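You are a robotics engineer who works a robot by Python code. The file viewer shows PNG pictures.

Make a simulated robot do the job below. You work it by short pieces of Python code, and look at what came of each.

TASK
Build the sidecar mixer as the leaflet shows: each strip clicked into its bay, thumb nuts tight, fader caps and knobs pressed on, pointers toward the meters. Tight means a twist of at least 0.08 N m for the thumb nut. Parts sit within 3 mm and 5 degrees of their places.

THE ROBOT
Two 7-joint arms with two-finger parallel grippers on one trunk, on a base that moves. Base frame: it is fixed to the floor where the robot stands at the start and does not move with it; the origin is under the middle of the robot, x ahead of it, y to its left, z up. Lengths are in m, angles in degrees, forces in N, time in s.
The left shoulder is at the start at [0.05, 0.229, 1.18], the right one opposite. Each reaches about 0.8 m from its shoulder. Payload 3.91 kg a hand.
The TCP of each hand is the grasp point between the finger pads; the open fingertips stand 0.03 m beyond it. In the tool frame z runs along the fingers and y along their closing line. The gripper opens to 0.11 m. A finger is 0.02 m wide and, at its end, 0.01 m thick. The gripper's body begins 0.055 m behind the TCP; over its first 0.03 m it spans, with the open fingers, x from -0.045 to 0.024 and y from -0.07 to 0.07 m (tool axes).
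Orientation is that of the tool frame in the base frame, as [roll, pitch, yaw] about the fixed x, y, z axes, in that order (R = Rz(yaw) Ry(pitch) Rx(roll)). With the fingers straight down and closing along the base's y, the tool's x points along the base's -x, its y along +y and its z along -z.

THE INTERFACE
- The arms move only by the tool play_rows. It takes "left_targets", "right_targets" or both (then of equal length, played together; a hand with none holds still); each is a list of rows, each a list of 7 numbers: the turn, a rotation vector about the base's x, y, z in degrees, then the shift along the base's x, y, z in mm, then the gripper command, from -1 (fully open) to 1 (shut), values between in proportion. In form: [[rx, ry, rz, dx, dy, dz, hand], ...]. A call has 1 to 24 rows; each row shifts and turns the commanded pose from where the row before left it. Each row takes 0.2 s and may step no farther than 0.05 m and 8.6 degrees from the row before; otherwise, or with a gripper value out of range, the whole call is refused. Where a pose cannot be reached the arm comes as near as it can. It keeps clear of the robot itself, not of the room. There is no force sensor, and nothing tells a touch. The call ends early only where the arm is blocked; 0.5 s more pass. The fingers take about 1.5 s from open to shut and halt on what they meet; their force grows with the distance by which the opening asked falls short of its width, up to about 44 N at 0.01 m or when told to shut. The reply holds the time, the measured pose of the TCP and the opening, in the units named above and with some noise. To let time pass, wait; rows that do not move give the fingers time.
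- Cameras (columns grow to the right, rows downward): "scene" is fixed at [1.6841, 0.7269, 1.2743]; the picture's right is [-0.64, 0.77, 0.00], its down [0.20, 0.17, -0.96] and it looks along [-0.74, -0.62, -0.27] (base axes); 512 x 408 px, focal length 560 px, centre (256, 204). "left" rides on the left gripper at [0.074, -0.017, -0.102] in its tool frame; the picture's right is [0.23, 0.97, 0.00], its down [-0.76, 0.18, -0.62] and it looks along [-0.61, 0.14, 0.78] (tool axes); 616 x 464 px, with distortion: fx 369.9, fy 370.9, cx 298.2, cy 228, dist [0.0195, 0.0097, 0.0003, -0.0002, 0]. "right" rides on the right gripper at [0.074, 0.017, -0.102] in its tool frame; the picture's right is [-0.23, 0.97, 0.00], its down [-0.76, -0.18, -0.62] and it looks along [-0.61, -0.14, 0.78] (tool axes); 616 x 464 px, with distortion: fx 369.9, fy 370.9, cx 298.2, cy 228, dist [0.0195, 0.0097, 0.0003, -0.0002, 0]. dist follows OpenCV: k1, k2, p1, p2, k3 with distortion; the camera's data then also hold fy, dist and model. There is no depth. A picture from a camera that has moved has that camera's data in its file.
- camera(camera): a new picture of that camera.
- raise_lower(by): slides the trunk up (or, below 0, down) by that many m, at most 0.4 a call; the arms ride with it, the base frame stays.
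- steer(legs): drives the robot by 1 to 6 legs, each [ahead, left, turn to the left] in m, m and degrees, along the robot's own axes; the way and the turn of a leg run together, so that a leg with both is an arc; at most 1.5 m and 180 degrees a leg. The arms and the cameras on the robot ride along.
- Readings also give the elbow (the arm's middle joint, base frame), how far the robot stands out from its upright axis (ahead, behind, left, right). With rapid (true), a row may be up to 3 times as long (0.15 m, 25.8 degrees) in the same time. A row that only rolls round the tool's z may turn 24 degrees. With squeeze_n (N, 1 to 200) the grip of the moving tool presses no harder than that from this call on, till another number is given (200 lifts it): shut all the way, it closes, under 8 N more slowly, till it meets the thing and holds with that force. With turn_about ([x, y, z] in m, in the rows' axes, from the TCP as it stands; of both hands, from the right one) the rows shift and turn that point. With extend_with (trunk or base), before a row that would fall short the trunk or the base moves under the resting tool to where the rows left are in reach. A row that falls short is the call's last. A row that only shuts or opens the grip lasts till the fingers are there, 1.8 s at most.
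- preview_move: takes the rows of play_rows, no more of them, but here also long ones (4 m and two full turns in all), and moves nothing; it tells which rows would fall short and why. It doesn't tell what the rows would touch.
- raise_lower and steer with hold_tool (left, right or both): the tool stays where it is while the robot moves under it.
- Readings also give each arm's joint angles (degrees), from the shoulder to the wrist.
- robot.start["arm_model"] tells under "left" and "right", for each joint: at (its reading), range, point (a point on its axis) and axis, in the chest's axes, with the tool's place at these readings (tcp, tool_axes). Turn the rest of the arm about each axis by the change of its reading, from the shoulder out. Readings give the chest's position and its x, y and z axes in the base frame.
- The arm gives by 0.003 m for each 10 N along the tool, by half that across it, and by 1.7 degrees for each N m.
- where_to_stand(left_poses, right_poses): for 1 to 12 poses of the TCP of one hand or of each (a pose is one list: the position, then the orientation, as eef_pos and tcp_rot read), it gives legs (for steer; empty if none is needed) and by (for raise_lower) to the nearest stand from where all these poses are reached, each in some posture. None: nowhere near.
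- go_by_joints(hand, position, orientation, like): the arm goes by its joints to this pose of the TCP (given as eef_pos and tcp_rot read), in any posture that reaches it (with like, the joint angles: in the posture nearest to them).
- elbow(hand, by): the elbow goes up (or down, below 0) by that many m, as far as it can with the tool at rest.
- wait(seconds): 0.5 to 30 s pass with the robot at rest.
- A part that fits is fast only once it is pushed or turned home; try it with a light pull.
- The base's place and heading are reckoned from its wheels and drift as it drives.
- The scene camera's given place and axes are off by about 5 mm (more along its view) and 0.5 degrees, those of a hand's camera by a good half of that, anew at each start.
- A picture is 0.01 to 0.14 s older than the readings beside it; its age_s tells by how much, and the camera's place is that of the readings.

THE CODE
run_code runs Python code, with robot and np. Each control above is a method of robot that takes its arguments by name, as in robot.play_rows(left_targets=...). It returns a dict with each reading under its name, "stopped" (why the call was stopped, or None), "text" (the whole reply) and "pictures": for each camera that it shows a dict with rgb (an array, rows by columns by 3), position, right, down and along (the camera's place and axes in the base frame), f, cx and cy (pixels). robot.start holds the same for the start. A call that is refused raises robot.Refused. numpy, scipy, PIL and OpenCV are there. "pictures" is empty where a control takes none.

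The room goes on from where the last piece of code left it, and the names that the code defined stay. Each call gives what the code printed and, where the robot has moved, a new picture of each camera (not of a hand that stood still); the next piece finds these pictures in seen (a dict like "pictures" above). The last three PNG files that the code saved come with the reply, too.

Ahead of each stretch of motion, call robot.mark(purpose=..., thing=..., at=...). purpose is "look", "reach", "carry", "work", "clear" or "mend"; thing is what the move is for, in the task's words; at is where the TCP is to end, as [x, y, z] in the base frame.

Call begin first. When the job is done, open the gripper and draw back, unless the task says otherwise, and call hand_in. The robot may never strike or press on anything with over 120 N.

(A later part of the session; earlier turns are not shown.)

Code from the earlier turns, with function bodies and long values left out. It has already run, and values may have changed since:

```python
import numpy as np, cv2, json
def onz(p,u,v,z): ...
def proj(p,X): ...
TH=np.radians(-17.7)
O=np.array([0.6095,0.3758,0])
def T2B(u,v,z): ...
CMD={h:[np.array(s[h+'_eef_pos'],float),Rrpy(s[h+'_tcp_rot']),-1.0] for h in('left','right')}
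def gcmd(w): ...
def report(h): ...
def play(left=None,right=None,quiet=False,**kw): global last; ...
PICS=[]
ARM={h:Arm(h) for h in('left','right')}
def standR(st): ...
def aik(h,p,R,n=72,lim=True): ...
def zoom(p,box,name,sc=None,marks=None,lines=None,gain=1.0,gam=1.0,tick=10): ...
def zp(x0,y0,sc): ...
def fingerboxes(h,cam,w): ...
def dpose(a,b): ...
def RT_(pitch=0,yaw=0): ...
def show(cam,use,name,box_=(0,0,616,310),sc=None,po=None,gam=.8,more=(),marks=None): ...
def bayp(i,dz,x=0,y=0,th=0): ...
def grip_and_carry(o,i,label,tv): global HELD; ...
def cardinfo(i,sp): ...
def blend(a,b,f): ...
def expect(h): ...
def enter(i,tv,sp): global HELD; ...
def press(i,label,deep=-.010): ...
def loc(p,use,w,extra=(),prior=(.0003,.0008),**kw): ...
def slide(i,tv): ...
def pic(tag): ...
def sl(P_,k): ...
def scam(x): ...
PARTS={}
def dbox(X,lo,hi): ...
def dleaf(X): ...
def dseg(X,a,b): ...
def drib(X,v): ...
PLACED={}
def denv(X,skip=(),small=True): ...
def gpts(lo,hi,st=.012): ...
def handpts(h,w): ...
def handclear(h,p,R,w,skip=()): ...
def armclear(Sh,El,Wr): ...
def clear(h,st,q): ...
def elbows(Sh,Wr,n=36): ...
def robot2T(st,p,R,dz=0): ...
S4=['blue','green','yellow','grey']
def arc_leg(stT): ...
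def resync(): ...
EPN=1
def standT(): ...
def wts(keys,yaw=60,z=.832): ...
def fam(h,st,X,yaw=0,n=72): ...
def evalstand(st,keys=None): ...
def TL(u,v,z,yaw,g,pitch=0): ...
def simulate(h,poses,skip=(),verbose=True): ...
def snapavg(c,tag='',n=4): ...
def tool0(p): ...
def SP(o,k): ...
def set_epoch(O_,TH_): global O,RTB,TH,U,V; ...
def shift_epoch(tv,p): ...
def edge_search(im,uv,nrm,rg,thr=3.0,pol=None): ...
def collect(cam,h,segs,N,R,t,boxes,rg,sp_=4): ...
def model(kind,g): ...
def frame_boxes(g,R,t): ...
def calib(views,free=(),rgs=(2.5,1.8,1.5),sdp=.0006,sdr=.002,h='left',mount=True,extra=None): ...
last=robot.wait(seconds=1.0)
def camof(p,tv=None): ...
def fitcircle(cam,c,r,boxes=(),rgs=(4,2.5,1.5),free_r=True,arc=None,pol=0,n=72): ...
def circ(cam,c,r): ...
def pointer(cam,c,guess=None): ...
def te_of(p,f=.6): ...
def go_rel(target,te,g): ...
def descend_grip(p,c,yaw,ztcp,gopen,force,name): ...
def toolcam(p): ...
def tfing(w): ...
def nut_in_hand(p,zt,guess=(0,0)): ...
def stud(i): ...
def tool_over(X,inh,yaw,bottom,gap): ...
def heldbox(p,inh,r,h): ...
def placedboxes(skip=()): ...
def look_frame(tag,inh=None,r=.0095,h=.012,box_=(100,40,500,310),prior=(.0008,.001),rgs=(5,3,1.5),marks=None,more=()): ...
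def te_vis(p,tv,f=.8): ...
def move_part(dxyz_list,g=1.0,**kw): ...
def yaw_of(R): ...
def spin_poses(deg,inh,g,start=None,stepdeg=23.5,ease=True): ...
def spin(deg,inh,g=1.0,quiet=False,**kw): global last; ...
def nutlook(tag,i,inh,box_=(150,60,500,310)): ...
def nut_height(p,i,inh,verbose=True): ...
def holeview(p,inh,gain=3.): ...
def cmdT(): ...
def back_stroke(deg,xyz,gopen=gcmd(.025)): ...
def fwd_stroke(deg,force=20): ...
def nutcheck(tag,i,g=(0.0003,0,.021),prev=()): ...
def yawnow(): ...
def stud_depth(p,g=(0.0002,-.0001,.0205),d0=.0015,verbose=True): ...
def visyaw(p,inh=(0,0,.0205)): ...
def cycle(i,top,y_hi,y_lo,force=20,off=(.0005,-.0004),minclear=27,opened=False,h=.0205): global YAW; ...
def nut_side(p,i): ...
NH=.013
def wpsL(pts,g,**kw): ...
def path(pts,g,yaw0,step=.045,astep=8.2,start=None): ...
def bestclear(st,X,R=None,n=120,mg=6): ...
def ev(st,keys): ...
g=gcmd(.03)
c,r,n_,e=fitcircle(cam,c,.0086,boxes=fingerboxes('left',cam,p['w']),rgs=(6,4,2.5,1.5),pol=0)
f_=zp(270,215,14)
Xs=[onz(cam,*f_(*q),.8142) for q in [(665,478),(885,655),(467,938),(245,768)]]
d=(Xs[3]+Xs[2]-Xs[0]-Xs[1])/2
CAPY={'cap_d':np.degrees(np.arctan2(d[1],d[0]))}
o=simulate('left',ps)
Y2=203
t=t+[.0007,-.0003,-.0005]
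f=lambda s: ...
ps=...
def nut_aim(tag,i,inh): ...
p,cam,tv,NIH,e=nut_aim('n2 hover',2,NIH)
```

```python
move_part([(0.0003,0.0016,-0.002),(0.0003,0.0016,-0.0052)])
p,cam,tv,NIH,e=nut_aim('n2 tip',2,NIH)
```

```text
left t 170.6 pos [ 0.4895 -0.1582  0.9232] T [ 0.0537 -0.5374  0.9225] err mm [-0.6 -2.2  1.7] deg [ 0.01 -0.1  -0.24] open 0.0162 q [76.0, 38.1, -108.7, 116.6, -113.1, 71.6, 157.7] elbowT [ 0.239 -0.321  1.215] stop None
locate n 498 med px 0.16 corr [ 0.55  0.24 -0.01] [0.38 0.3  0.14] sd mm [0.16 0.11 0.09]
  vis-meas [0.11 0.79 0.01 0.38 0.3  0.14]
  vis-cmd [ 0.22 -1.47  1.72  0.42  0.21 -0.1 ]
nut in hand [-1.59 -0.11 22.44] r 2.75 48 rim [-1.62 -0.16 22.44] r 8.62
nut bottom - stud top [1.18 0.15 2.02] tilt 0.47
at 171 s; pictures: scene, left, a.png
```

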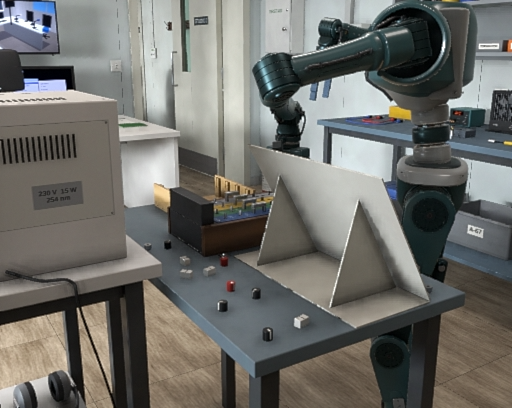

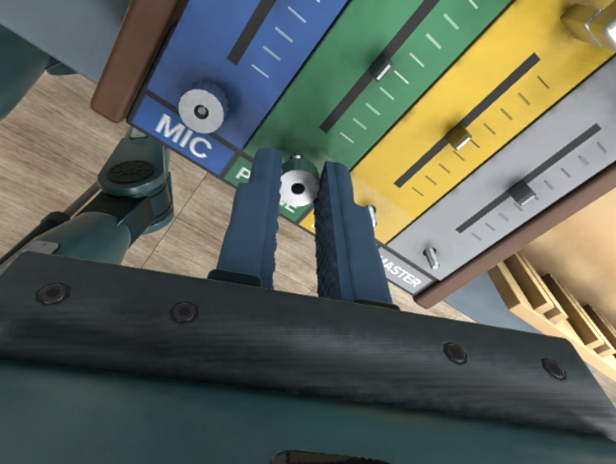

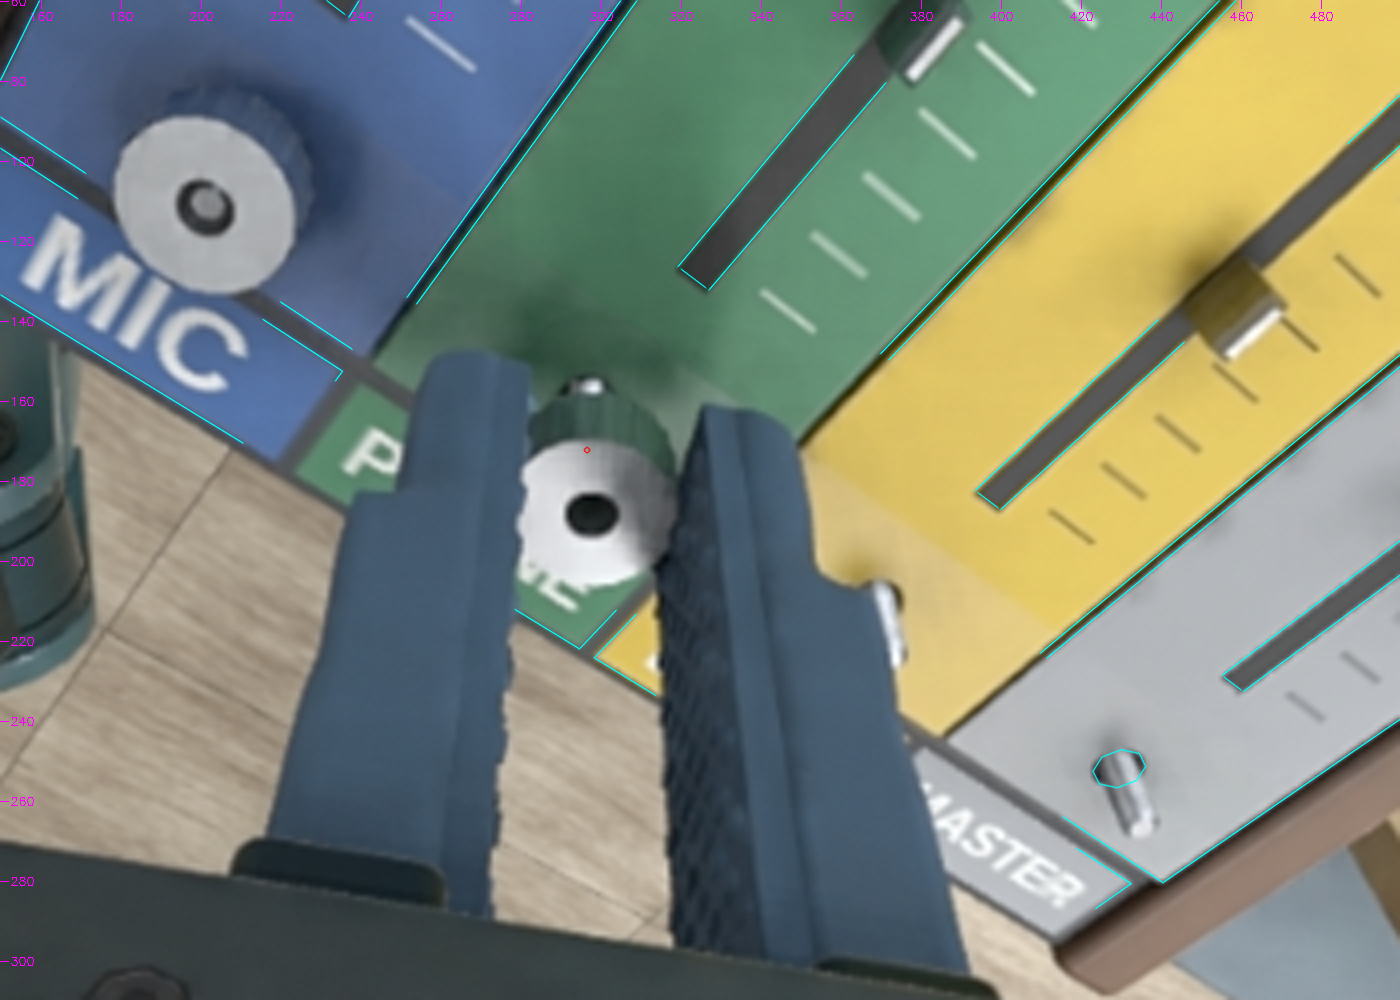

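```python
move_part([(-0.0007,0.0,-0.0008),(-0.0007,0.0,-0.0045)])
p,cam,tv,NIH,e=nut_aim('n2 on',2,NIH)
if e[2]<-.0018 and np.linalg.norm(e[:2])<.001:
    dz=-(e[2]+.0109+.013-.01645)-.0015;print('dz',dz)
    move_part([(-e[0]*.5,-e[1]*.5,dz)])
    p,cam,tv,NIH,e=nut_aim('n2 thread',2,NIH);nut_height(p,2,NIH);stud_depth(p,g=NIH)
```

```text
left t 171.4 pos [ 0.4882 -0.1574  0.9191] T [ 0.0522 -0.5371  0.9184] err mm [-1.3 -1.6  2.1] deg [ 0.11 -0.09 -0.24] open 0.0162 q [75.4, 37.7, -108.8, 116.2, -113.7, 71.3, 157.9] elbowT [ 0.239 -0.326  1.213] stop None
locate n 503 med px 0.18 corr [ 0.41  0.17 -0.43] [0.32 0.36 0.11] sd mm [0.16 0.18 0.09]
  vis-meas [-0.17  0.64 -0.28  0.32  0.36  0.11]
  vis-cmd [-0.85 -1.3   1.83  0.45  0.31 -0.13]
nut in hand [-1.59 -0.11 22.44] r 2.75 48 rim [-1.59 -0.13 22.44] r 8.59
nut bottom - stud top [-0.66  0.34 -2.36] tilt 0.55
dz -0.006586105232441837
left t 171.8 pos [ 0.4878 -0.1574  0.9138] T [ 0.0519 -0.5372  0.9131] err mm [-1.9 -1.3  3.4] deg [ 0.21 -0.09 -0.04] open 0.0162 q [74.7, 37.4, -109.0, 115.4, -114.1, 71.0, 157.8] elbowT [ 0.24  -0.328  1.212] stop None
locate n 504 med px 0.19 corr [ 0.91 -0.23 -0.14] [ 0.35  0.26 -0.03] sd mm [0.15 0.09 0.08]
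  vis-meas [ 0.39  0.44 -0.12  0.35  0.26 -0.03]
  vis-cmd [-1.   -1.45  3.27  0.57  0.25 -0.08]
nut in hand [-1.52 -0.1  22.44] r 2.75 48 rim [-1.52 -0.06 22.44] r 8.60
nut bottom - stud top [-0.37  0.1  -7.51] tilt 0.62
n2 thread nut top above plate 16.83 miss -0.12 r 8.57 in hand [-1.25 -0.12 21.99] tcp above plate 38.82
n2 thread stud depth 4.50 contrast 42
at 172 s; pictures: scene, left, a.png
```

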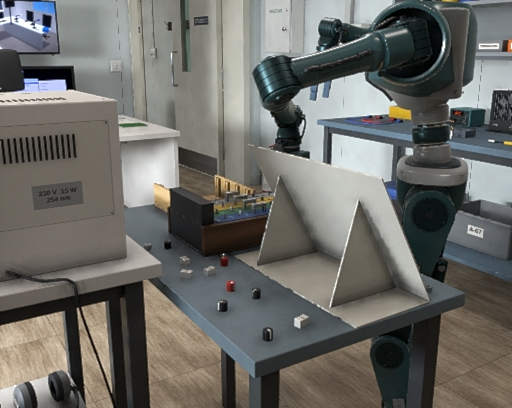

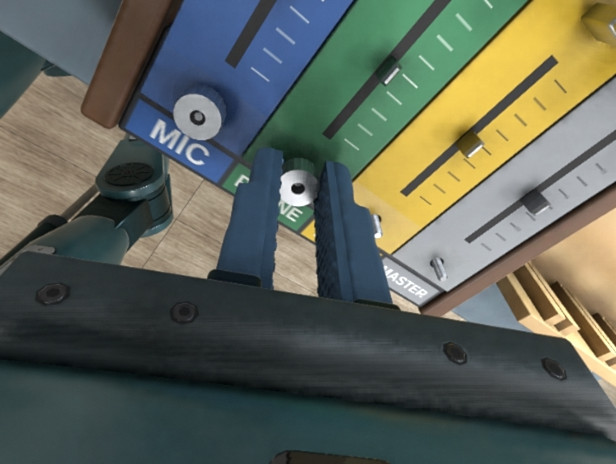

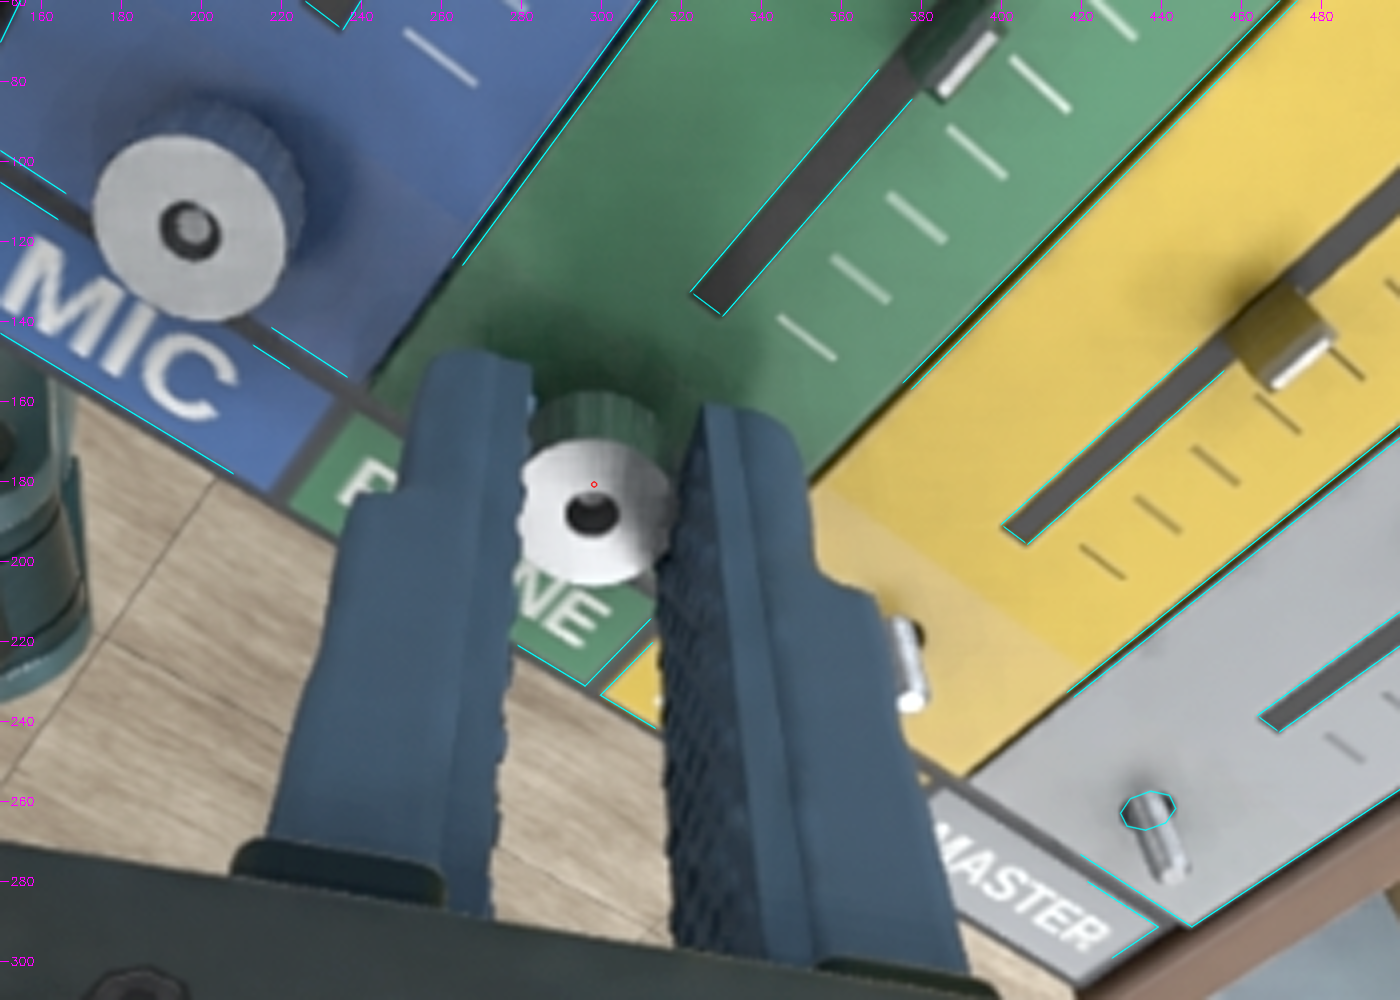

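```python
robot.mark(purpose='work',thing='screw the thumb nut down on the PHONE strip',at=list(T2B(*stud(2)[:2],0.908)))
spin(-325,np.array([-.0014,-.0001,0]),squeeze_n=30);YAW=-122
p,Y,ih,tv=nutcheck('n2_1',2,g=NIH);stud_depth(p,g=ih)
def best_hi(i,minclear=32,q7max=163):
    ps,_,_=spin_poses(345,[0,0,0],gcmd(.025),stepdeg=5,ease=False);o=simulate('left',ps,verbose=False,skip=('nut%d'%i,))
    ok=[x[2]>=minclear and x[6][6]<=q7max and x[4][0]>15 for x in o];n=ok.index(False) if False in ok else len(ok)
    return YAW+5*n,o[n-1]
print(best_hi(2))
```

```text
left t 175.1 pos [ 0.4879 -0.1557  0.9119] T [ 0.0514 -0.5356  0.9112] err mm [-1.6 -0.4  1.5] deg [-0.13  0.16 -0.14] open 0.0159 q [90.8, 30.3, -128.7, 115.7, -108.2, 55.5, -160.6] elbowT [ 0.235 -0.367  1.276] stop None
n2_1 nut top above plate 15.89 miss -0.39 r 8.63 in hand [-1.44 -0.11 22.14] tcp above plate 38.02
vis-cmd [-1.02 -1.08  2.47 -0.04  0.52 -0.08] chest [0.2517, 0.1194, 1.2855]
n2_1 stud depth 3.90 contrast 128
(188, (61, True, 32, (11, 'nut1'), (77, 'nut1'), 28, [54, 40, -87, 116, -123, 84, 135], array([ 0.219, -0.287,  1.14 ])))
at 175 s; pictures: scene, left, a.png
```

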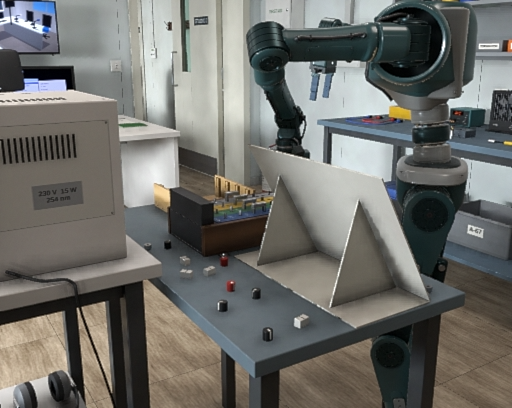

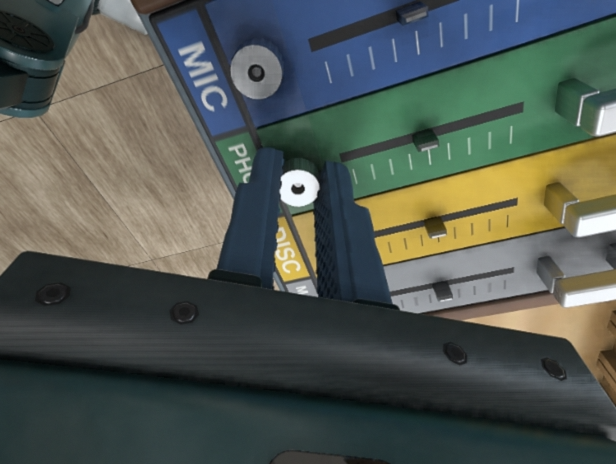

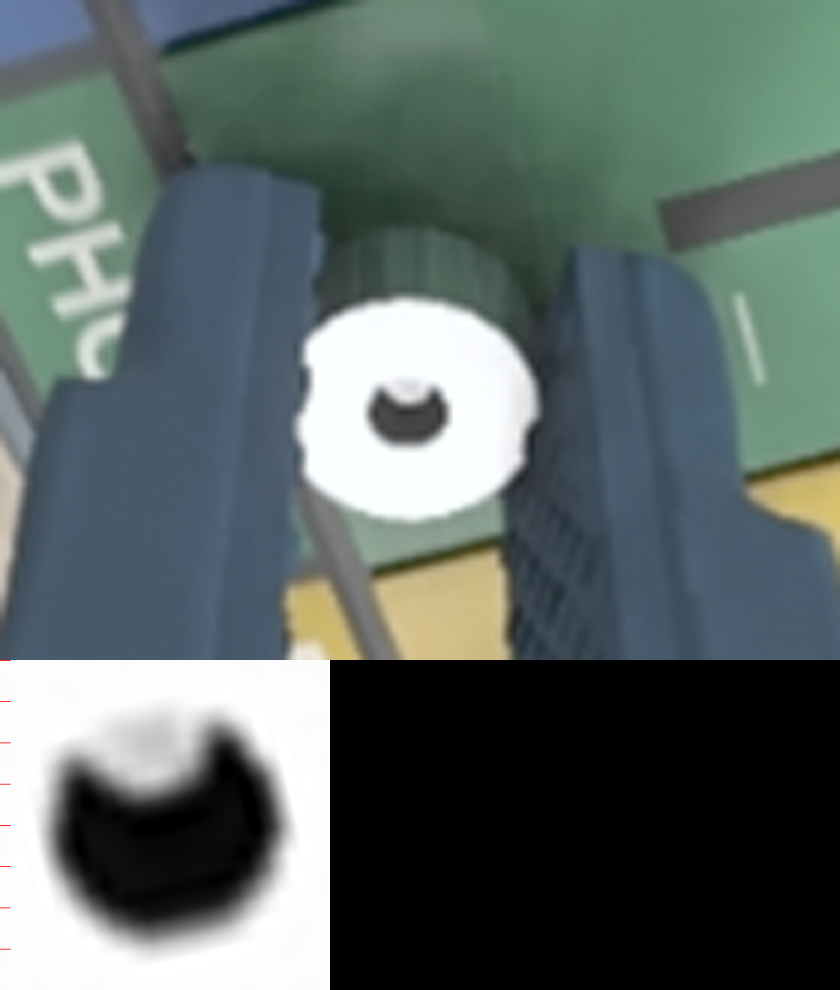

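```python
def run_down(i,depth,y_hi,y_lo,off,zoff,nmax=3,force=30):
    for k in range(nmax):
        top=.0118+depth
        cycle(i,top,y_hi,y_lo,force=force,off=off,h=.0207-zoff)
        p,Y,ih,tv=nutcheck('n%d_%d'%(i,len(PICS)),i);d=stud_depth(p,g=ih)
        done=depth-d<.0003;depth=d
        if done: break
    return depth
DEP=run_down(2,.0039,188,-126,(.0005,.001),.001)
```

```text
t 183.2 low elbow [ 0.215 -0.29   1.139] q [91.4, 29.7, -129.4, 115.6, -107.8, 54.8, -164.8] open 0.0162 None
n2_95 nut top above plate 15.22 miss -0.39 r 8.65 in hand [-0.62 -0.13 20.26] tcp above plate 35.47
vis-cmd [-0.2  -0.42  0.27  0.01  0.53 -0.56] chest [0.2521, 0.1205, 1.2838]
n2_95 stud depth 3.20 contrast 143
t 191.4 low elbow [ 0.218 -0.29   1.142] q [90.6, 29.6, -129.0, 115.0, -107.9, 55.0, -164.8] open 0.0164 None
n2_96 nut top above plate 14.55 miss -0.40 r 8.64 in hand [ 0.17 -0.17 20.5 ] tcp above plate 35.05
vis-cmd [-0.59 -1.12  0.55  0.13  0.67 -0.27] chest [0.2505, 0.1191, 1.2853]
n2_96 stud depth 2.40 contrast 157
t 199.8 low elbow [ 0.219 -0.292  1.14 ] q [92.2, 29.1, -130.1, 115.8, -107.6, 54.5, -163.9] open 0.0163 None
n2_97 nut top above plate 13.78 miss -0.43 r 8.65 in hand [-1.4  -0.12 20.62] tcp above plate 34.39
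vis-cmd [ 0.1   0.19  0.69  0.12  0.2  -0.33] chest [0.252, 0.1208, 1.281]
n2_97 stud depth 1.60 contrast 158
at 200 s; pictures: scene, left, a.png
```

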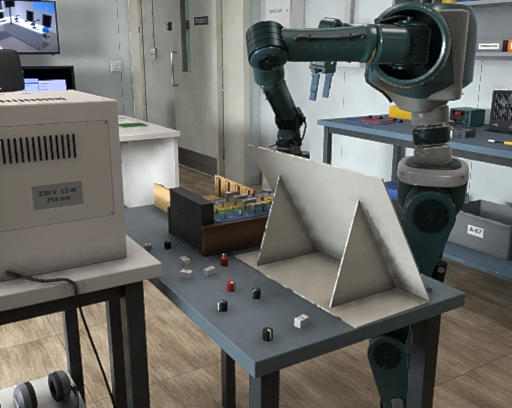

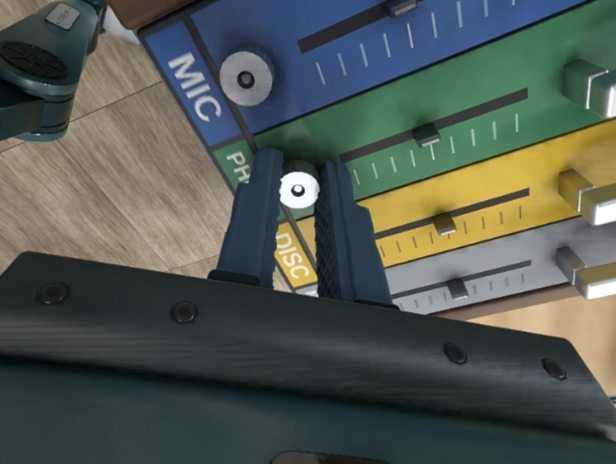

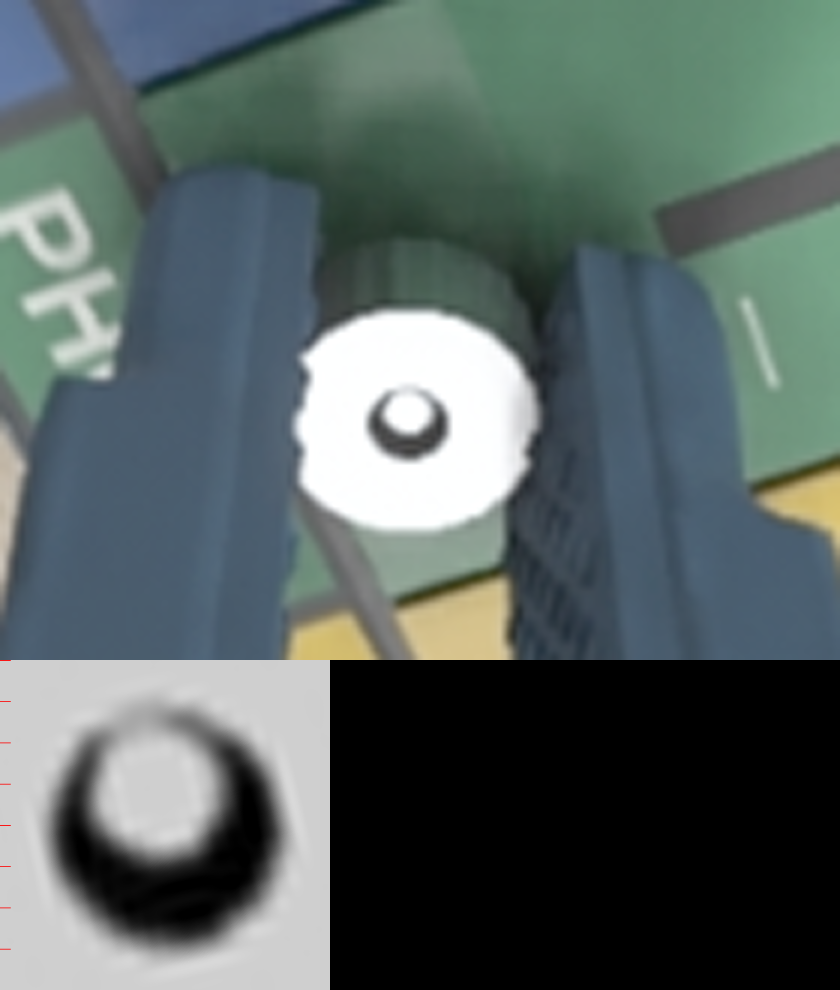

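```python
DEP=run_down(2,.0018,188,-126,(.0002,.0006),.0008,nmax=1,force=35)
p0,R0,_=CMD['left'];play(left=[(p0,R0,gcmd(.028))],quiet=True)
pb=snapavg('left','n2_open',n=8);print('open  ',visyaw(pb),last['left_joint angles']);stud_depth(pb);nut_height(pb,2,np.array([0,0,.0205]));
```

```text
t 208.6 low elbow [ 0.219 -0.295  1.135] q [91.7, 29.4, -129.5, 115.6, -107.3, 55.0, -164.2] open 0.016 None
n2_98 nut top above plate 13.52 miss -0.39 r 8.66 in hand [-0.68 -0.13 17.68] tcp above plate 31.20
vis-cmd [ 0.1  -0.07 -2.1   0.34  0.45 -0.08] chest [0.2521, 0.1198, 1.2779]
n2_98 stud depth 1.50 contrast 148
open   [-1.11 -0.42  0.46  0.34  0.5  -0.08] [91.9, 29.3, -129.3, 115.7, -107.0, 55.2, -164.3]
n2_open stud depth 1.40 contrast 140
n2_open nut top above plate 13.51 miss -0.33 r 8.66 in hand [ 0.32  0.73 20.24] tcp above plate 33.76
at 210 s; pictures: scene, left, a.png
```

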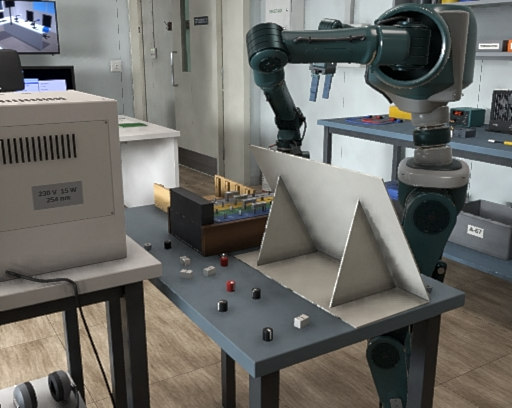

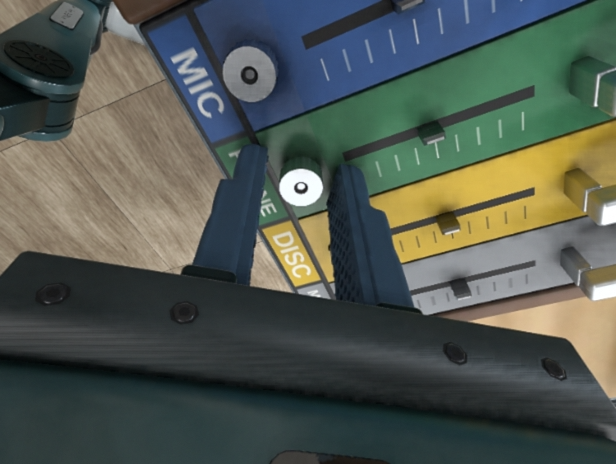

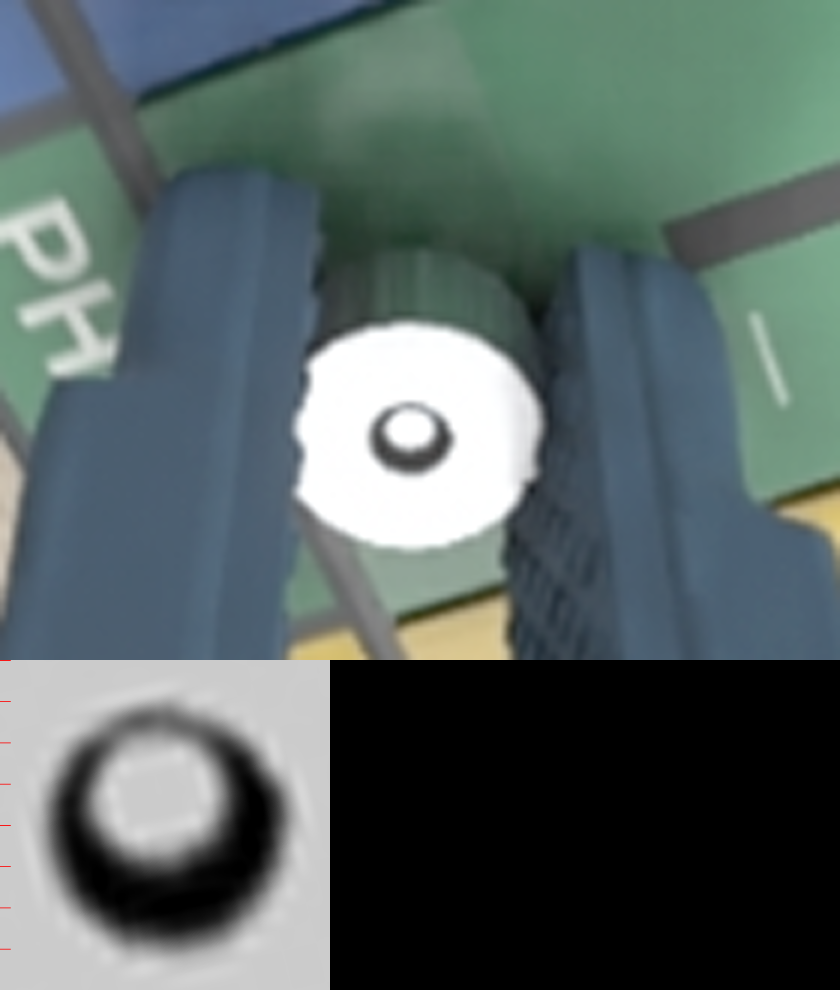

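```python
PLACED['nut2']=np.r_[stud(2)[:2],.8742+.0133]
def famshow(st,X,yaw=90,n=24,mg=3):
    Rs=standR(st);c0=np.array([st[0],st[1],st[3]]);Q=aik('left',Rs.T@(np.array(X)-c0),Rs.T@RT_(0,yaw),n,lim=False);r=ARM['left'].rng
    if not len(Q): print('   out of reach');return
    for q in Q[Q[:,5]>0]:
        P_=np.array([Rs@x+c0 for x in ARM['left'].fk(q)[2]]);m=np.minimum(q-r[:,0],r[:,1]-q)[:6].min()
        if m>mg and q[2]<40: print('  ',q.round().astype(int),P_[3].round(2),'clear %.0f'%(armclear(P_[1],P_[3],P_[5])*1000),'margin %.0f'%m,'tcp in chest',(Rs.T@(np.array(X)-c0)).round(2))
for st in [(-.263,-.47,-50.6,1.283),(-.263,-.50,-40,1.283)]:
    print('==',st,(np.array(st[:2])+standR(st)[:2,:2]@[.05,.229]).round(3))
    for k in ['nut_a','nut_d','red_c','red_d']:
        print(k);famshow(st,np.r_[PARTS[k][:2],.835])
```

```text
== (-0.263, -0.47, -50.6, 1.283) [-0.054 -0.363]
nut_a
   [  45   25   -3   31 -160   79  -60] [ 0.18 -0.45  1.1 ] clear 7 margin 4 tcp in chest [ 0.54  0.47 -0.45]
   [  46   29  -18   31 -146   77  -56] [ 0.19 -0.43  1.11] clear 1 margin 18 tcp in chest [ 0.54  0.47 -0.45]
   [  48   33  -34   31 -132   75  -53] [ 0.2  -0.43  1.12] clear 2 margin 29 tcp in chest [ 0.54  0.47 -0.45]
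   [  51   35  -50   31 -119   71  -50] [ 0.21 -0.42  1.13] clear 10 margin 29 tcp in chest [ 0.54  0.47 -0.45]
   [  56   38  -67   31 -105   68  -49] [ 0.22 -0.42  1.14] clear 21 margin 29 tcp in chest [ 0.54  0.47 -0.45]
   [ 60  39 -84  31 -91  64 -48] [ 0.22 -0.42  1.16] clear 34 margin 29 tcp in chest [ 0.54  0.47 -0.45]
   [  65   38 -102   31  -76   60  -49] [ 0.23 -0.43  1.17] clear 47 margin 29 tcp in chest [ 0.54  0.47 -0.45]
   [  70   37 -119   31  -60   56  -50] [ 0.23 -0.44  1.19] clear 59 margin 28 tcp in chest [ 0.54  0.47 -0.45]
   [  74   35 -136   31  -44   53  -53] [ 0.23 -0.45  1.2 ] clear 68 margin 11 tcp in chest [ 0.54  0.47 -0.45]
   [ 49  14  39  31 159  79 -72] [ 0.16 -0.49  1.1 ] clear 44 margin 5 tcp in chest [ 0.54  0.47 -0.45]
nut_d
red_c
   [ -62   -2   39  127 -146   74  -72] [-0.22 -0.16  1.13] clear 111 margin 4 tcp in chest [ 0.01  0.39 -0.45]
red_d
   [ -61   -2   26  133 -158   76  -60] [-0.22 -0.16  1.12] clear 130 margin 5 tcp in chest [ 0.05  0.33 -0.45]
== (-0.263, -0.5, -40, 1.283) [-0.077 -0.357]
nut_a
   out of reach
nut_d
   [  94  143 -142   98 -103   42  -88] [-0.14 -0.05  1.25] clear 101 margin 4 tcp in chest [-0.05  0.56 -0.45]
   [  47  106 -143   98   53    6  155] [ 0.07 -0.08  1.32] clear 101 margin 4 tcp in chest [-0.05  0.56 -0.45]
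   [   6   99 -113   98   84   17  133] [ 0.11 -0.11  1.31] clear 101 margin 34 tcp in chest [-0.05  0.56 -0.45]
red_c
   [ -52    2   39  126 -149   83  -80] [-0.24 -0.19  1.08] clear 111 margin 14 tcp in chest [ 0.07  0.41 -0.45]
   [ -60   13   33  126 -145   75  -68] [-0.22 -0.14  1.12] clear 111 margin 6 tcp in chest [ 0.07  0.41 -0.45]
red_d
   [ -52    0   26  132 -160   84  -69] [-0.25 -0.2   1.08] clear 130 margin 4 tcp in chest [ 0.1   0.34 -0.45]
   [ -57   12   20  132 -156   78  -56] [-0.22 -0.14  1.1 ] clear 130 margin 8 tcp in chest [ 0.1   0.34 -0.45]
   [ -61   25   15  132 -154   73  -43] [-0.17 -0.1   1.13] clear 130 margin 5 tcp in chest [ 0.1   0.34 -0.45]
   [ -63   79  -12  132 -161   49   16] [ 0.08 -0.09  1.24] clear 130 margin 3 tcp in chest [ 0.1   0.34 -0.45]
at 210 s; pictures: none, as the robot has not moved
```

```python
s=snapavg('scene','s_a');print(proj(s,[T2B(*PARTS['nut_a'])]) )
zoom(s,(130,230,200,270),'a.png',sc=14,gam=.7,marks=None);
c=PARTS['nut_a']
for yw in range(-45,226,22):
    print(yw,handclear('left',np.r_[c[:2],.8335],RT_(0,yw),.03,skip=('nut_a',)))
stC=(-.265,-.50,standT()[2]);print(arc_leg(stC))
famshow((*stC,1.283),np.r_[c[:2],.834],yaw=90)
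print('stud4');famshow((*stC,1.283),np.r_[stud(4)[:2],.909],yaw=190)
```

```text
[[150.951  239.8832]]
-45 ((26, 'black_a'), (6, 'bridge'))
-23 ((31, 'black_a'), (0, 'bridge'))
-1 ((24, 'black_a'), (0, 'bridge'))
21 ((14, 'black_a'), (9, 'bridge'))
43 ((7, 'black_a'), (29, 'bridge'))
65 ((8, 'black_a'), (31, 'bridge'))
87 ((7, 'black_a'), (34, 'bench'))
109 ((14, 'black_a'), (31, 'bridge'))
131 ((24, 'black_a'), (16, 'uv'))
153 ((31, 'black_a'), (2, 'uv'))
175 ((26, 'black_a'), (0, 'uv'))
197 ((17, 'black_a'), (11, 'uv'))
219 ((7, 'black_a'), (32, 'uv'))
[0.11245908672788624, -0.09560370385808778, 0.0]
   [  40   28   -1   38 -158   82  -61] [ 0.18 -0.45  1.09] clear 8 margin 6 tcp in chest [ 0.51  0.49 -0.45]
   [  41   32  -15   38 -145   79  -56] [ 0.19 -0.44  1.1 ] clear -3 margin 19 tcp in chest [ 0.51  0.49 -0.45]
   [  43   37  -31   38 -132   76  -53] [ 0.2  -0.42  1.11] clear -4 margin 32 tcp in chest [ 0.51  0.49 -0.45]
   [  47   41  -47   38 -118   72  -50] [ 0.21 -0.42  1.13] clear 5 margin 36 tcp in chest [ 0.51  0.49 -0.45]
   [  52   43  -65   38 -105   67  -48] [ 0.22 -0.42  1.14] clear 20 margin 36 tcp in chest [ 0.51  0.49 -0.45]
   [ 59  44 -84  38 -91  63 -47] [ 0.23 -0.42  1.16] clear 37 margin 36 tcp in chest [ 0.51  0.49 -0.45]
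   [  65   44 -103   38  -76   58  -48] [ 0.23 -0.43  1.18] clear 53 margin 36 tcp in chest [ 0.51  0.49 -0.45]
   [  71   42 -121   38  -61   53  -50] [ 0.24 -0.44  1.2 ] clear 68 margin 26 tcp in chest [ 0.51  0.49 -0.45]
   [  76   39 -139   38  -44   49  -54] [ 0.24 -0.46  1.21] clear 68 margin 8 tcp in chest [ 0.51  0.49 -0.45]
stud4
   [   9   31  -38  125 -149  109  111] [ 0.09 -0.34  1.02] clear 59 margin 6 tcp in chest [ 0.3   0.16 -0.37]
   [  20   40  -52  125 -139  102  122] [ 0.15 -0.35  1.05] clear 29 margin 13 tcp in chest [ 0.3   0.16 -0.37]
   [  35   46  -70  125 -132   92  132] [ 0.19 -0.37  1.1 ] clear 13 margin 19 tcp in chest [ 0.3   0.16 -0.37]
   [  55   49  -91  125 -125   81  140] [ 0.23 -0.39  1.16] clear 45 margin 19 tcp in chest [ 0.3   0.16 -0.37]
   [  74   46 -112  125 -121   70  148] [ 0.24 -0.43  1.21] clear 93 margin 19 tcp in chest [ 0.3   0.16 -0.37]
   [  89   39 -130  125 -117   58  155] [ 0.24 -0.47  1.26] clear 143 margin 17 tcp in chest [ 0.3   0.16 -0.37]
   [ 100   29 -143  125 -115   46  163] [ 0.23 -0.52  1.31] clear 186 margin 4 tcp in chest [ 0.3   0.16 -0.37]
at 210 s; pictures: a.png
```

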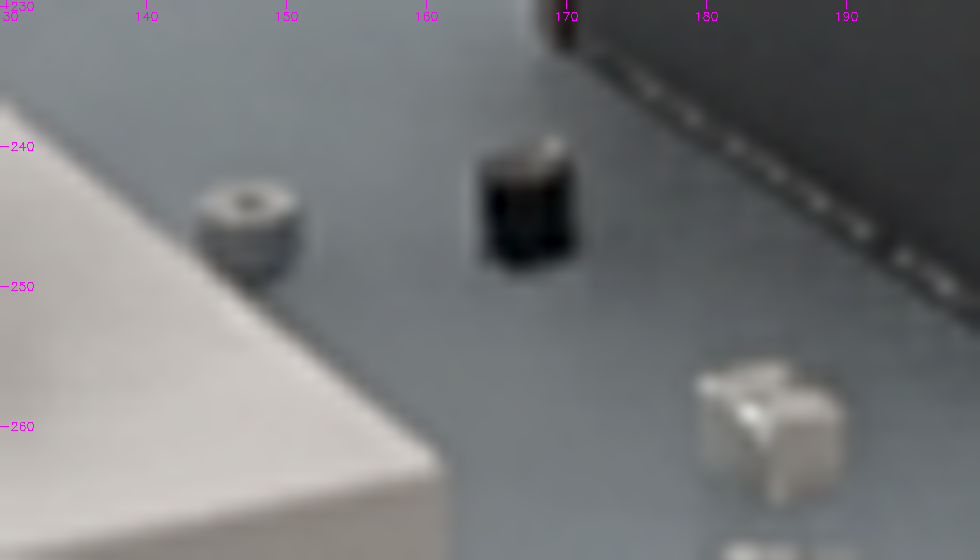

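```python
g=gcmd(.03);S=stud(2)
ps=path([(S[0],S[1],.935,-126),(.10,-.50,.985,-75)],g,-126)
simulate('left',ps,skip=('nut2',))
robot.mark(purpose='clear',thing='thumb nut of the PHONE strip',at=list(ps[-1][0]))
play(left=ps);YAW=-75
robot.mark(purpose='reach',thing='third thumb nut',at=list(T2B(*PARTS['nut_a'][:2],.834)))
r=robot.steer(legs=[arc_leg(stC)]);last=r;print(r['text'][:300]);resync();EPN+=1;print(standT());report('left')
p=snapavg('left','C0');cam=camof(p);show(cam,['F']+S4,'a.png')
```

```text
sim: arm 134 fingers (23, 'nut1') body (79, 'leaflet') joint margin 7 ok True end [102, 47, -126, 126, -99, 63, -126] [ 0.253 -0.281  1.313]
left t 212.1 pos [ 0.5446 -0.1371  0.9864] T [ 0.0988 -0.4994  0.9857] err mm [-0.9  0.9  0.7] deg [-0.11 -0.09 -0.14] open 0.0302 q [102.8, 46.3, -126.9, 125.9, -99.4, 62.7, -125.5] elbowT [ 0.253 -0.285  1.315] stop None
time: 213.9
left_eef_pos: [0.4923, -0.2745, 0.9852]
left_tcp_rot: [180.0, 0.0, 85.9]
left_opening: 0.0302
left_joint angles: [102.8, 46.4, -126.9, 125.8, -99.4, 62.6, -125.6]
left_elbow: [0.7076, -0.1173, 1.3136]
right_eef_pos: [0.0648, -0.4318, 1.1453]
right_tcp_rot: [180.0, 8.0, 102.6]
right_openi
(np.float64(-0.27171562584735515), np.float64(-0.501111697732457), np.float64(-50.44124831010284), 1.2777)
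left t 213.9 pos [ 0.4923 -0.2745  0.9852] T [ 0.0945 -0.6464  0.9845] err mm [0. 0. 0.] deg [0. 0. 0.] open 0.0302 q [102.8, 46.4, -126.9, 125.8, -99.4, 62.6, -125.6] elbowT [ 0.246 -0.427  1.313] stop None
at 214 s; pictures: scene, right, left, a.png
```

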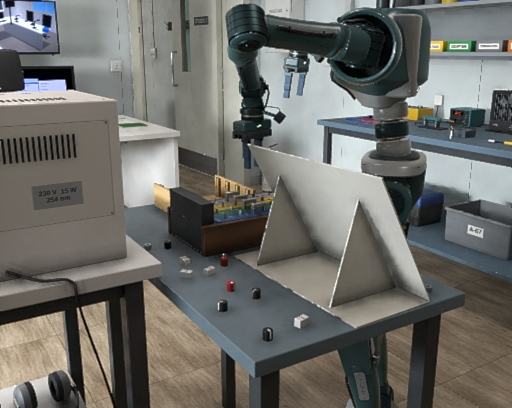

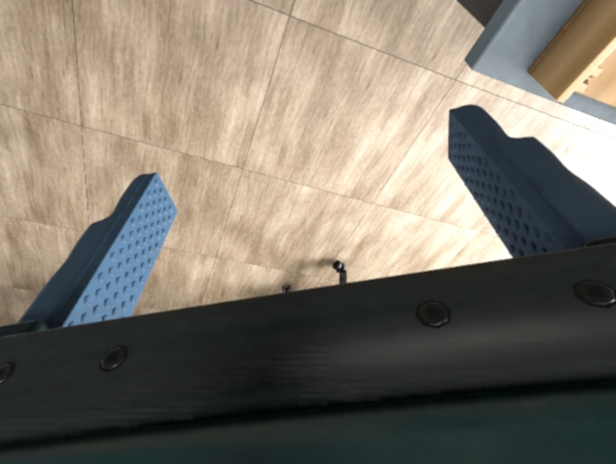

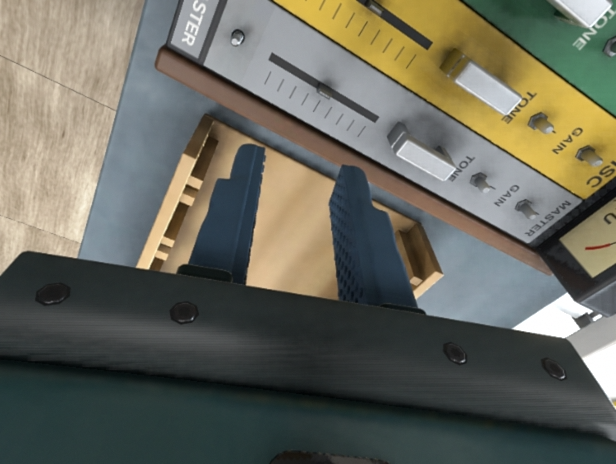

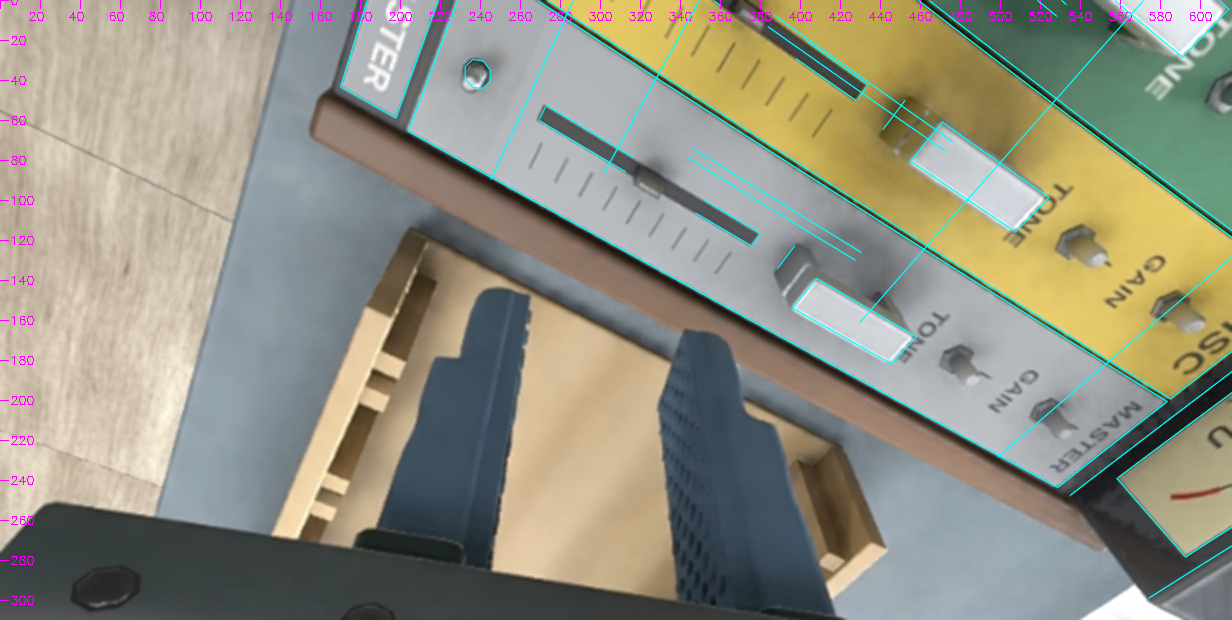

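```python
p['occ']=placedboxes()
cam,tv=loc(p,['F']+S4,p['w'],extra=p['occ'],prior=(.003,.004),rgs=(6,4,2.5,1.5))
shift_epoch(tv,p);print(O,np.degrees(TH),standT());print(dpose(tv,p['measT']))
# start from a level tool
c=PARTS['nut_a'];yw=115
f=lambda t:-75+(yw+75)*t
print(yaw_of(cmdT()[1]))
ps=path([(.30,-.63,.995,f(.55)),(.41,-.60,.985,f(.9)),(c[0],c[1],.94,yw),(c[0],c[1],.866,yw)],g,-75)
o=simulate('left',ps+[TL(c[0],c[1],.8335,yw,g)],skip=('nut_a',))
for x in o[::2]+o[-2:]: print(x)
zoom(p,(440,100,616,240),'b.png',gam=.8,tick=0);
```

```text
locate n 579 med px 0.16 corr [1.02 2.31 0.22] [-0.53  0.2  -0.  ] sd mm [0.22 0.26 0.11]
  vis-meas [ 0.64  1.33  0.74 -0.53  0.2  -0.  ]
[0.6141 0.366  0.0007] -19.158372678554002 (np.float64(-0.2710697511084957), np.float64(-0.49977575013402364), np.float64(-50.44162732144599), 1.2777)
[-0.   -0.    0.74 -0.53  0.2  -0.  ]
-74.94162732144599
sim: arm 64 fingers (18, 'black_a') body (31, 'bridge') joint margin 19 ok True end [72, 42, -121, 37, -61, 54, -25] [ 0.234 -0.443  1.192]
(0, True, 176, (61, 'handles'), (142, 'handles'), 19, [103, 48, -127, 125, -99, 63, -124], array([ 0.247, -0.42 ,  1.315]))
(2, True, 168, (58, 'handles'), (143, 'handles'), 20, [104, 51, -127, 122, -97, 63, -115], array([ 0.248, -0.399,  1.313]))
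(4, True, 161, (60, 'handles'), (145, 'handles'), 20, [104, 55, -127, 118, -95, 64, -107], array([ 0.248, -0.383,  1.312]))
(6, True, 156, (62, 'handles'), (132, 'bridge'), 20, [104, 57, -127, 113, -92, 64, -97], array([ 0.248, -0.371,  1.31 ]))
(8, True, 153, (70, 'handles'), (125, 'bridge'), 21, [104, 58, -126, 108, -90, 65, -88], array([ 0.248, -0.363,  1.309]))
(10, True, 153, (48, 'bridge'), (123, 'bridge'), 21, [104, 59, -126, 102, -88, 65, -79], array([ 0.247, -0.36 ,  1.308]))
(12, True, 154, (39, 'bridge'), (124, 'bridge'), 21, [104, 59, -126, 96, -85, 66, -69], array([ 0.247, -0.36 ,  1.307]))
(14, True, 154, (38, 'bridge'), (123, 'bridge'), 21, [103, 59, -126, 91, -83, 66, -59], array([ 0.248, -0.359,  1.305]))
(16, True, 154, (35, 'bridge'), (120, 'bridge'), 21, [102, 59, -126, 85, -81, 65, -48], array([ 0.248, -0.361,  1.302]))
(18, True, 129, (33, 'bridge'), (107, 'uv'), 21, [101, 58, -126, 79, -78, 65, -38], array([ 0.249, -0.365,  1.299]))
(20, True, 102, (44, 'bridge'), (83, 'uv'), 21, [99, 57, -126, 71, -75, 65, -28], array([ 0.249, -0.373,  1.295]))
(22, True, 78, (51, 'bridge'), (50, 'uv'), 21, [94, 54, -126, 62, -71, 63, -19], array([ 0.251, -0.388,  1.278]))
(24, True, 68, (38, 'bench'), (32, 'uv'), 23, [82, 48, -124, 50, -66, 57, -19], array([ 0.247, -0.416,  1.236]))
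(26, True, 64, (18, 'black_a'), (31, 'bridge'), 26, [72, 42, -121, 37, -61, 54, -25], array([ 0.234, -0.443,  1.192]))
(25, True, 68, (26, 'black_a'), (31, 'bridge'), 24, [78, 46, -123, 45, -64, 55, -21], array([ 0.243, -0.426,  1.22 ]))
(26, True, 64, (18, 'black_a'), (31, 'bridge'), 26, [72, 42, -121, 37, -61, 54, -25], array([ 0.234, -0.443,  1.192]))
at 214 s; pictures: b.png
```

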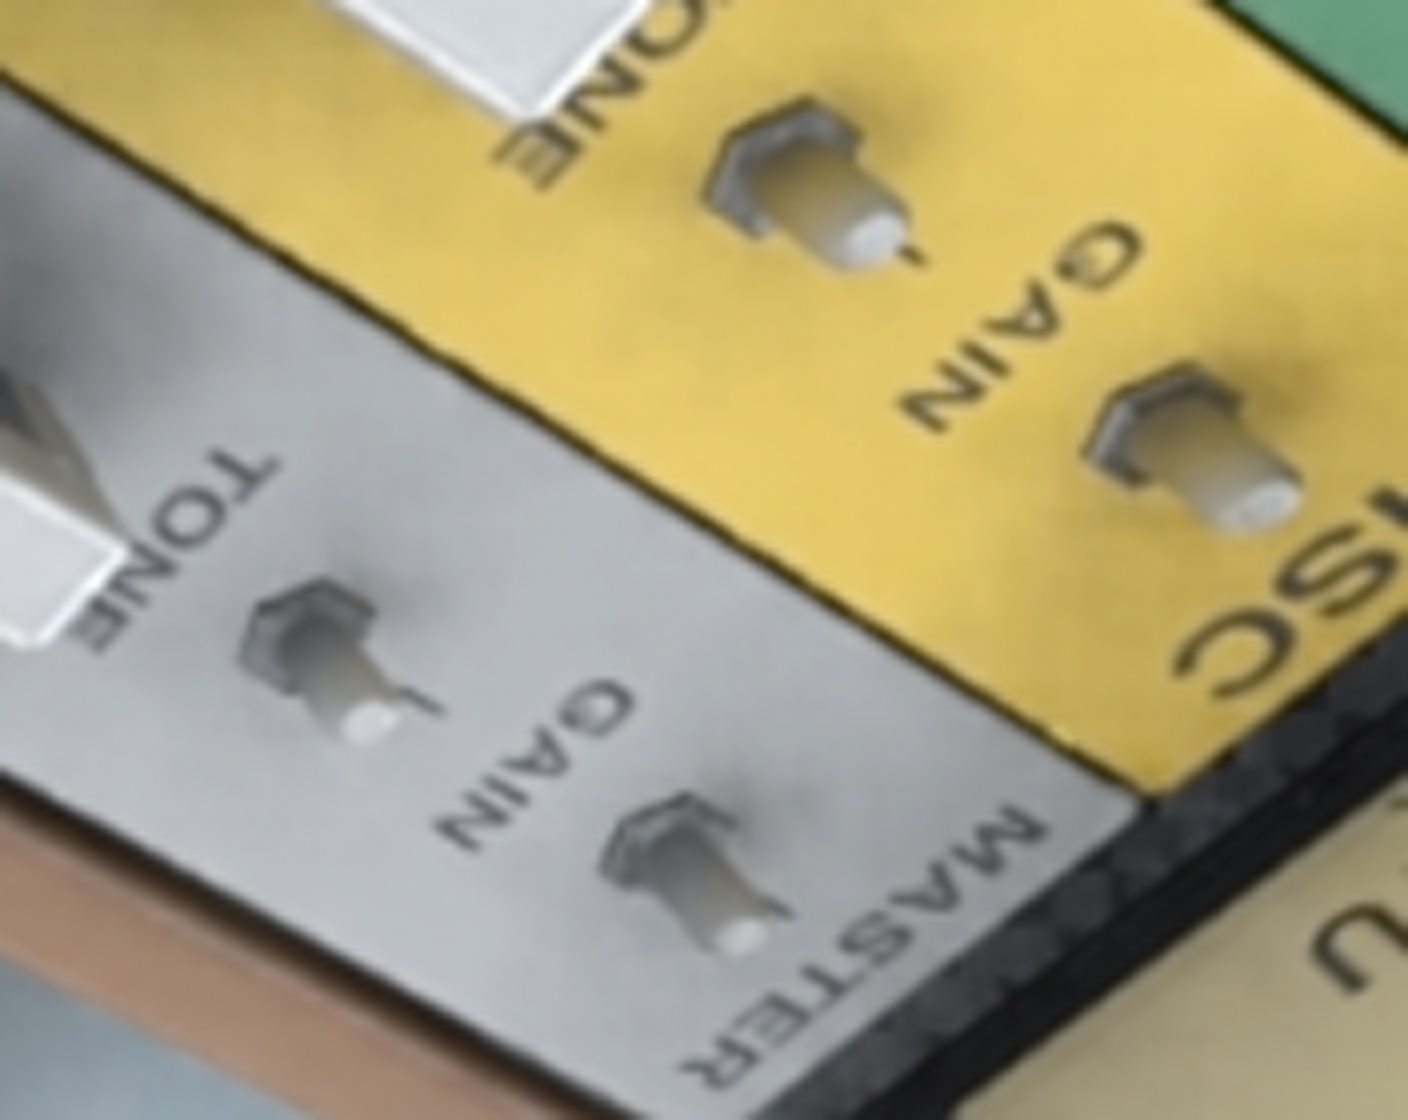

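```python
play(left=ps);YAW=yw
p=snapavg('left','nut_a hover3');cam=camof(p)
c,r,n_,e=fitcircle(cam,PARTS['nut_a'],.0086,boxes=fingerboxes('left',cam,p['w']),rgs=(10,6,4,2.5,1.5),pol=0);print('nut_a',c,r,n_,e)
zoom(cam,(180,40,480,260),'a.png',lines=[circ(cam,c,r)],gam=.7,tick=20);
o=simulate('left',path([(c[0],c[1],.8335,yw)],g,yw,step=.012),skip=('nut_a',))
```

```text
left t 220.2 pos [ 0.8336 -0.3328  0.8653] T [ 0.4367 -0.5881  0.8646] err mm [-0.7 -0.5 -1.4] deg [ 0.21 -0.08 -0.04] open 0.0302 q [76.6, 46.3, -120.1, 45.2, -66.5, 56.0, -20.5] elbowT [ 0.245 -0.423  1.214] stop None
nut_a [ 0.4373 -0.5844  0.8125] 0.008544974987656807 72 0.08682820116802187
sim: arm 62 fingers (15, 'black_a') body (31, 'bridge') joint margin 27 ok True end [71, 43, -118, 37, -63, 54, -25] [ 0.234 -0.438  1.19 ]
at 220 s; pictures: scene, left, a.png
```

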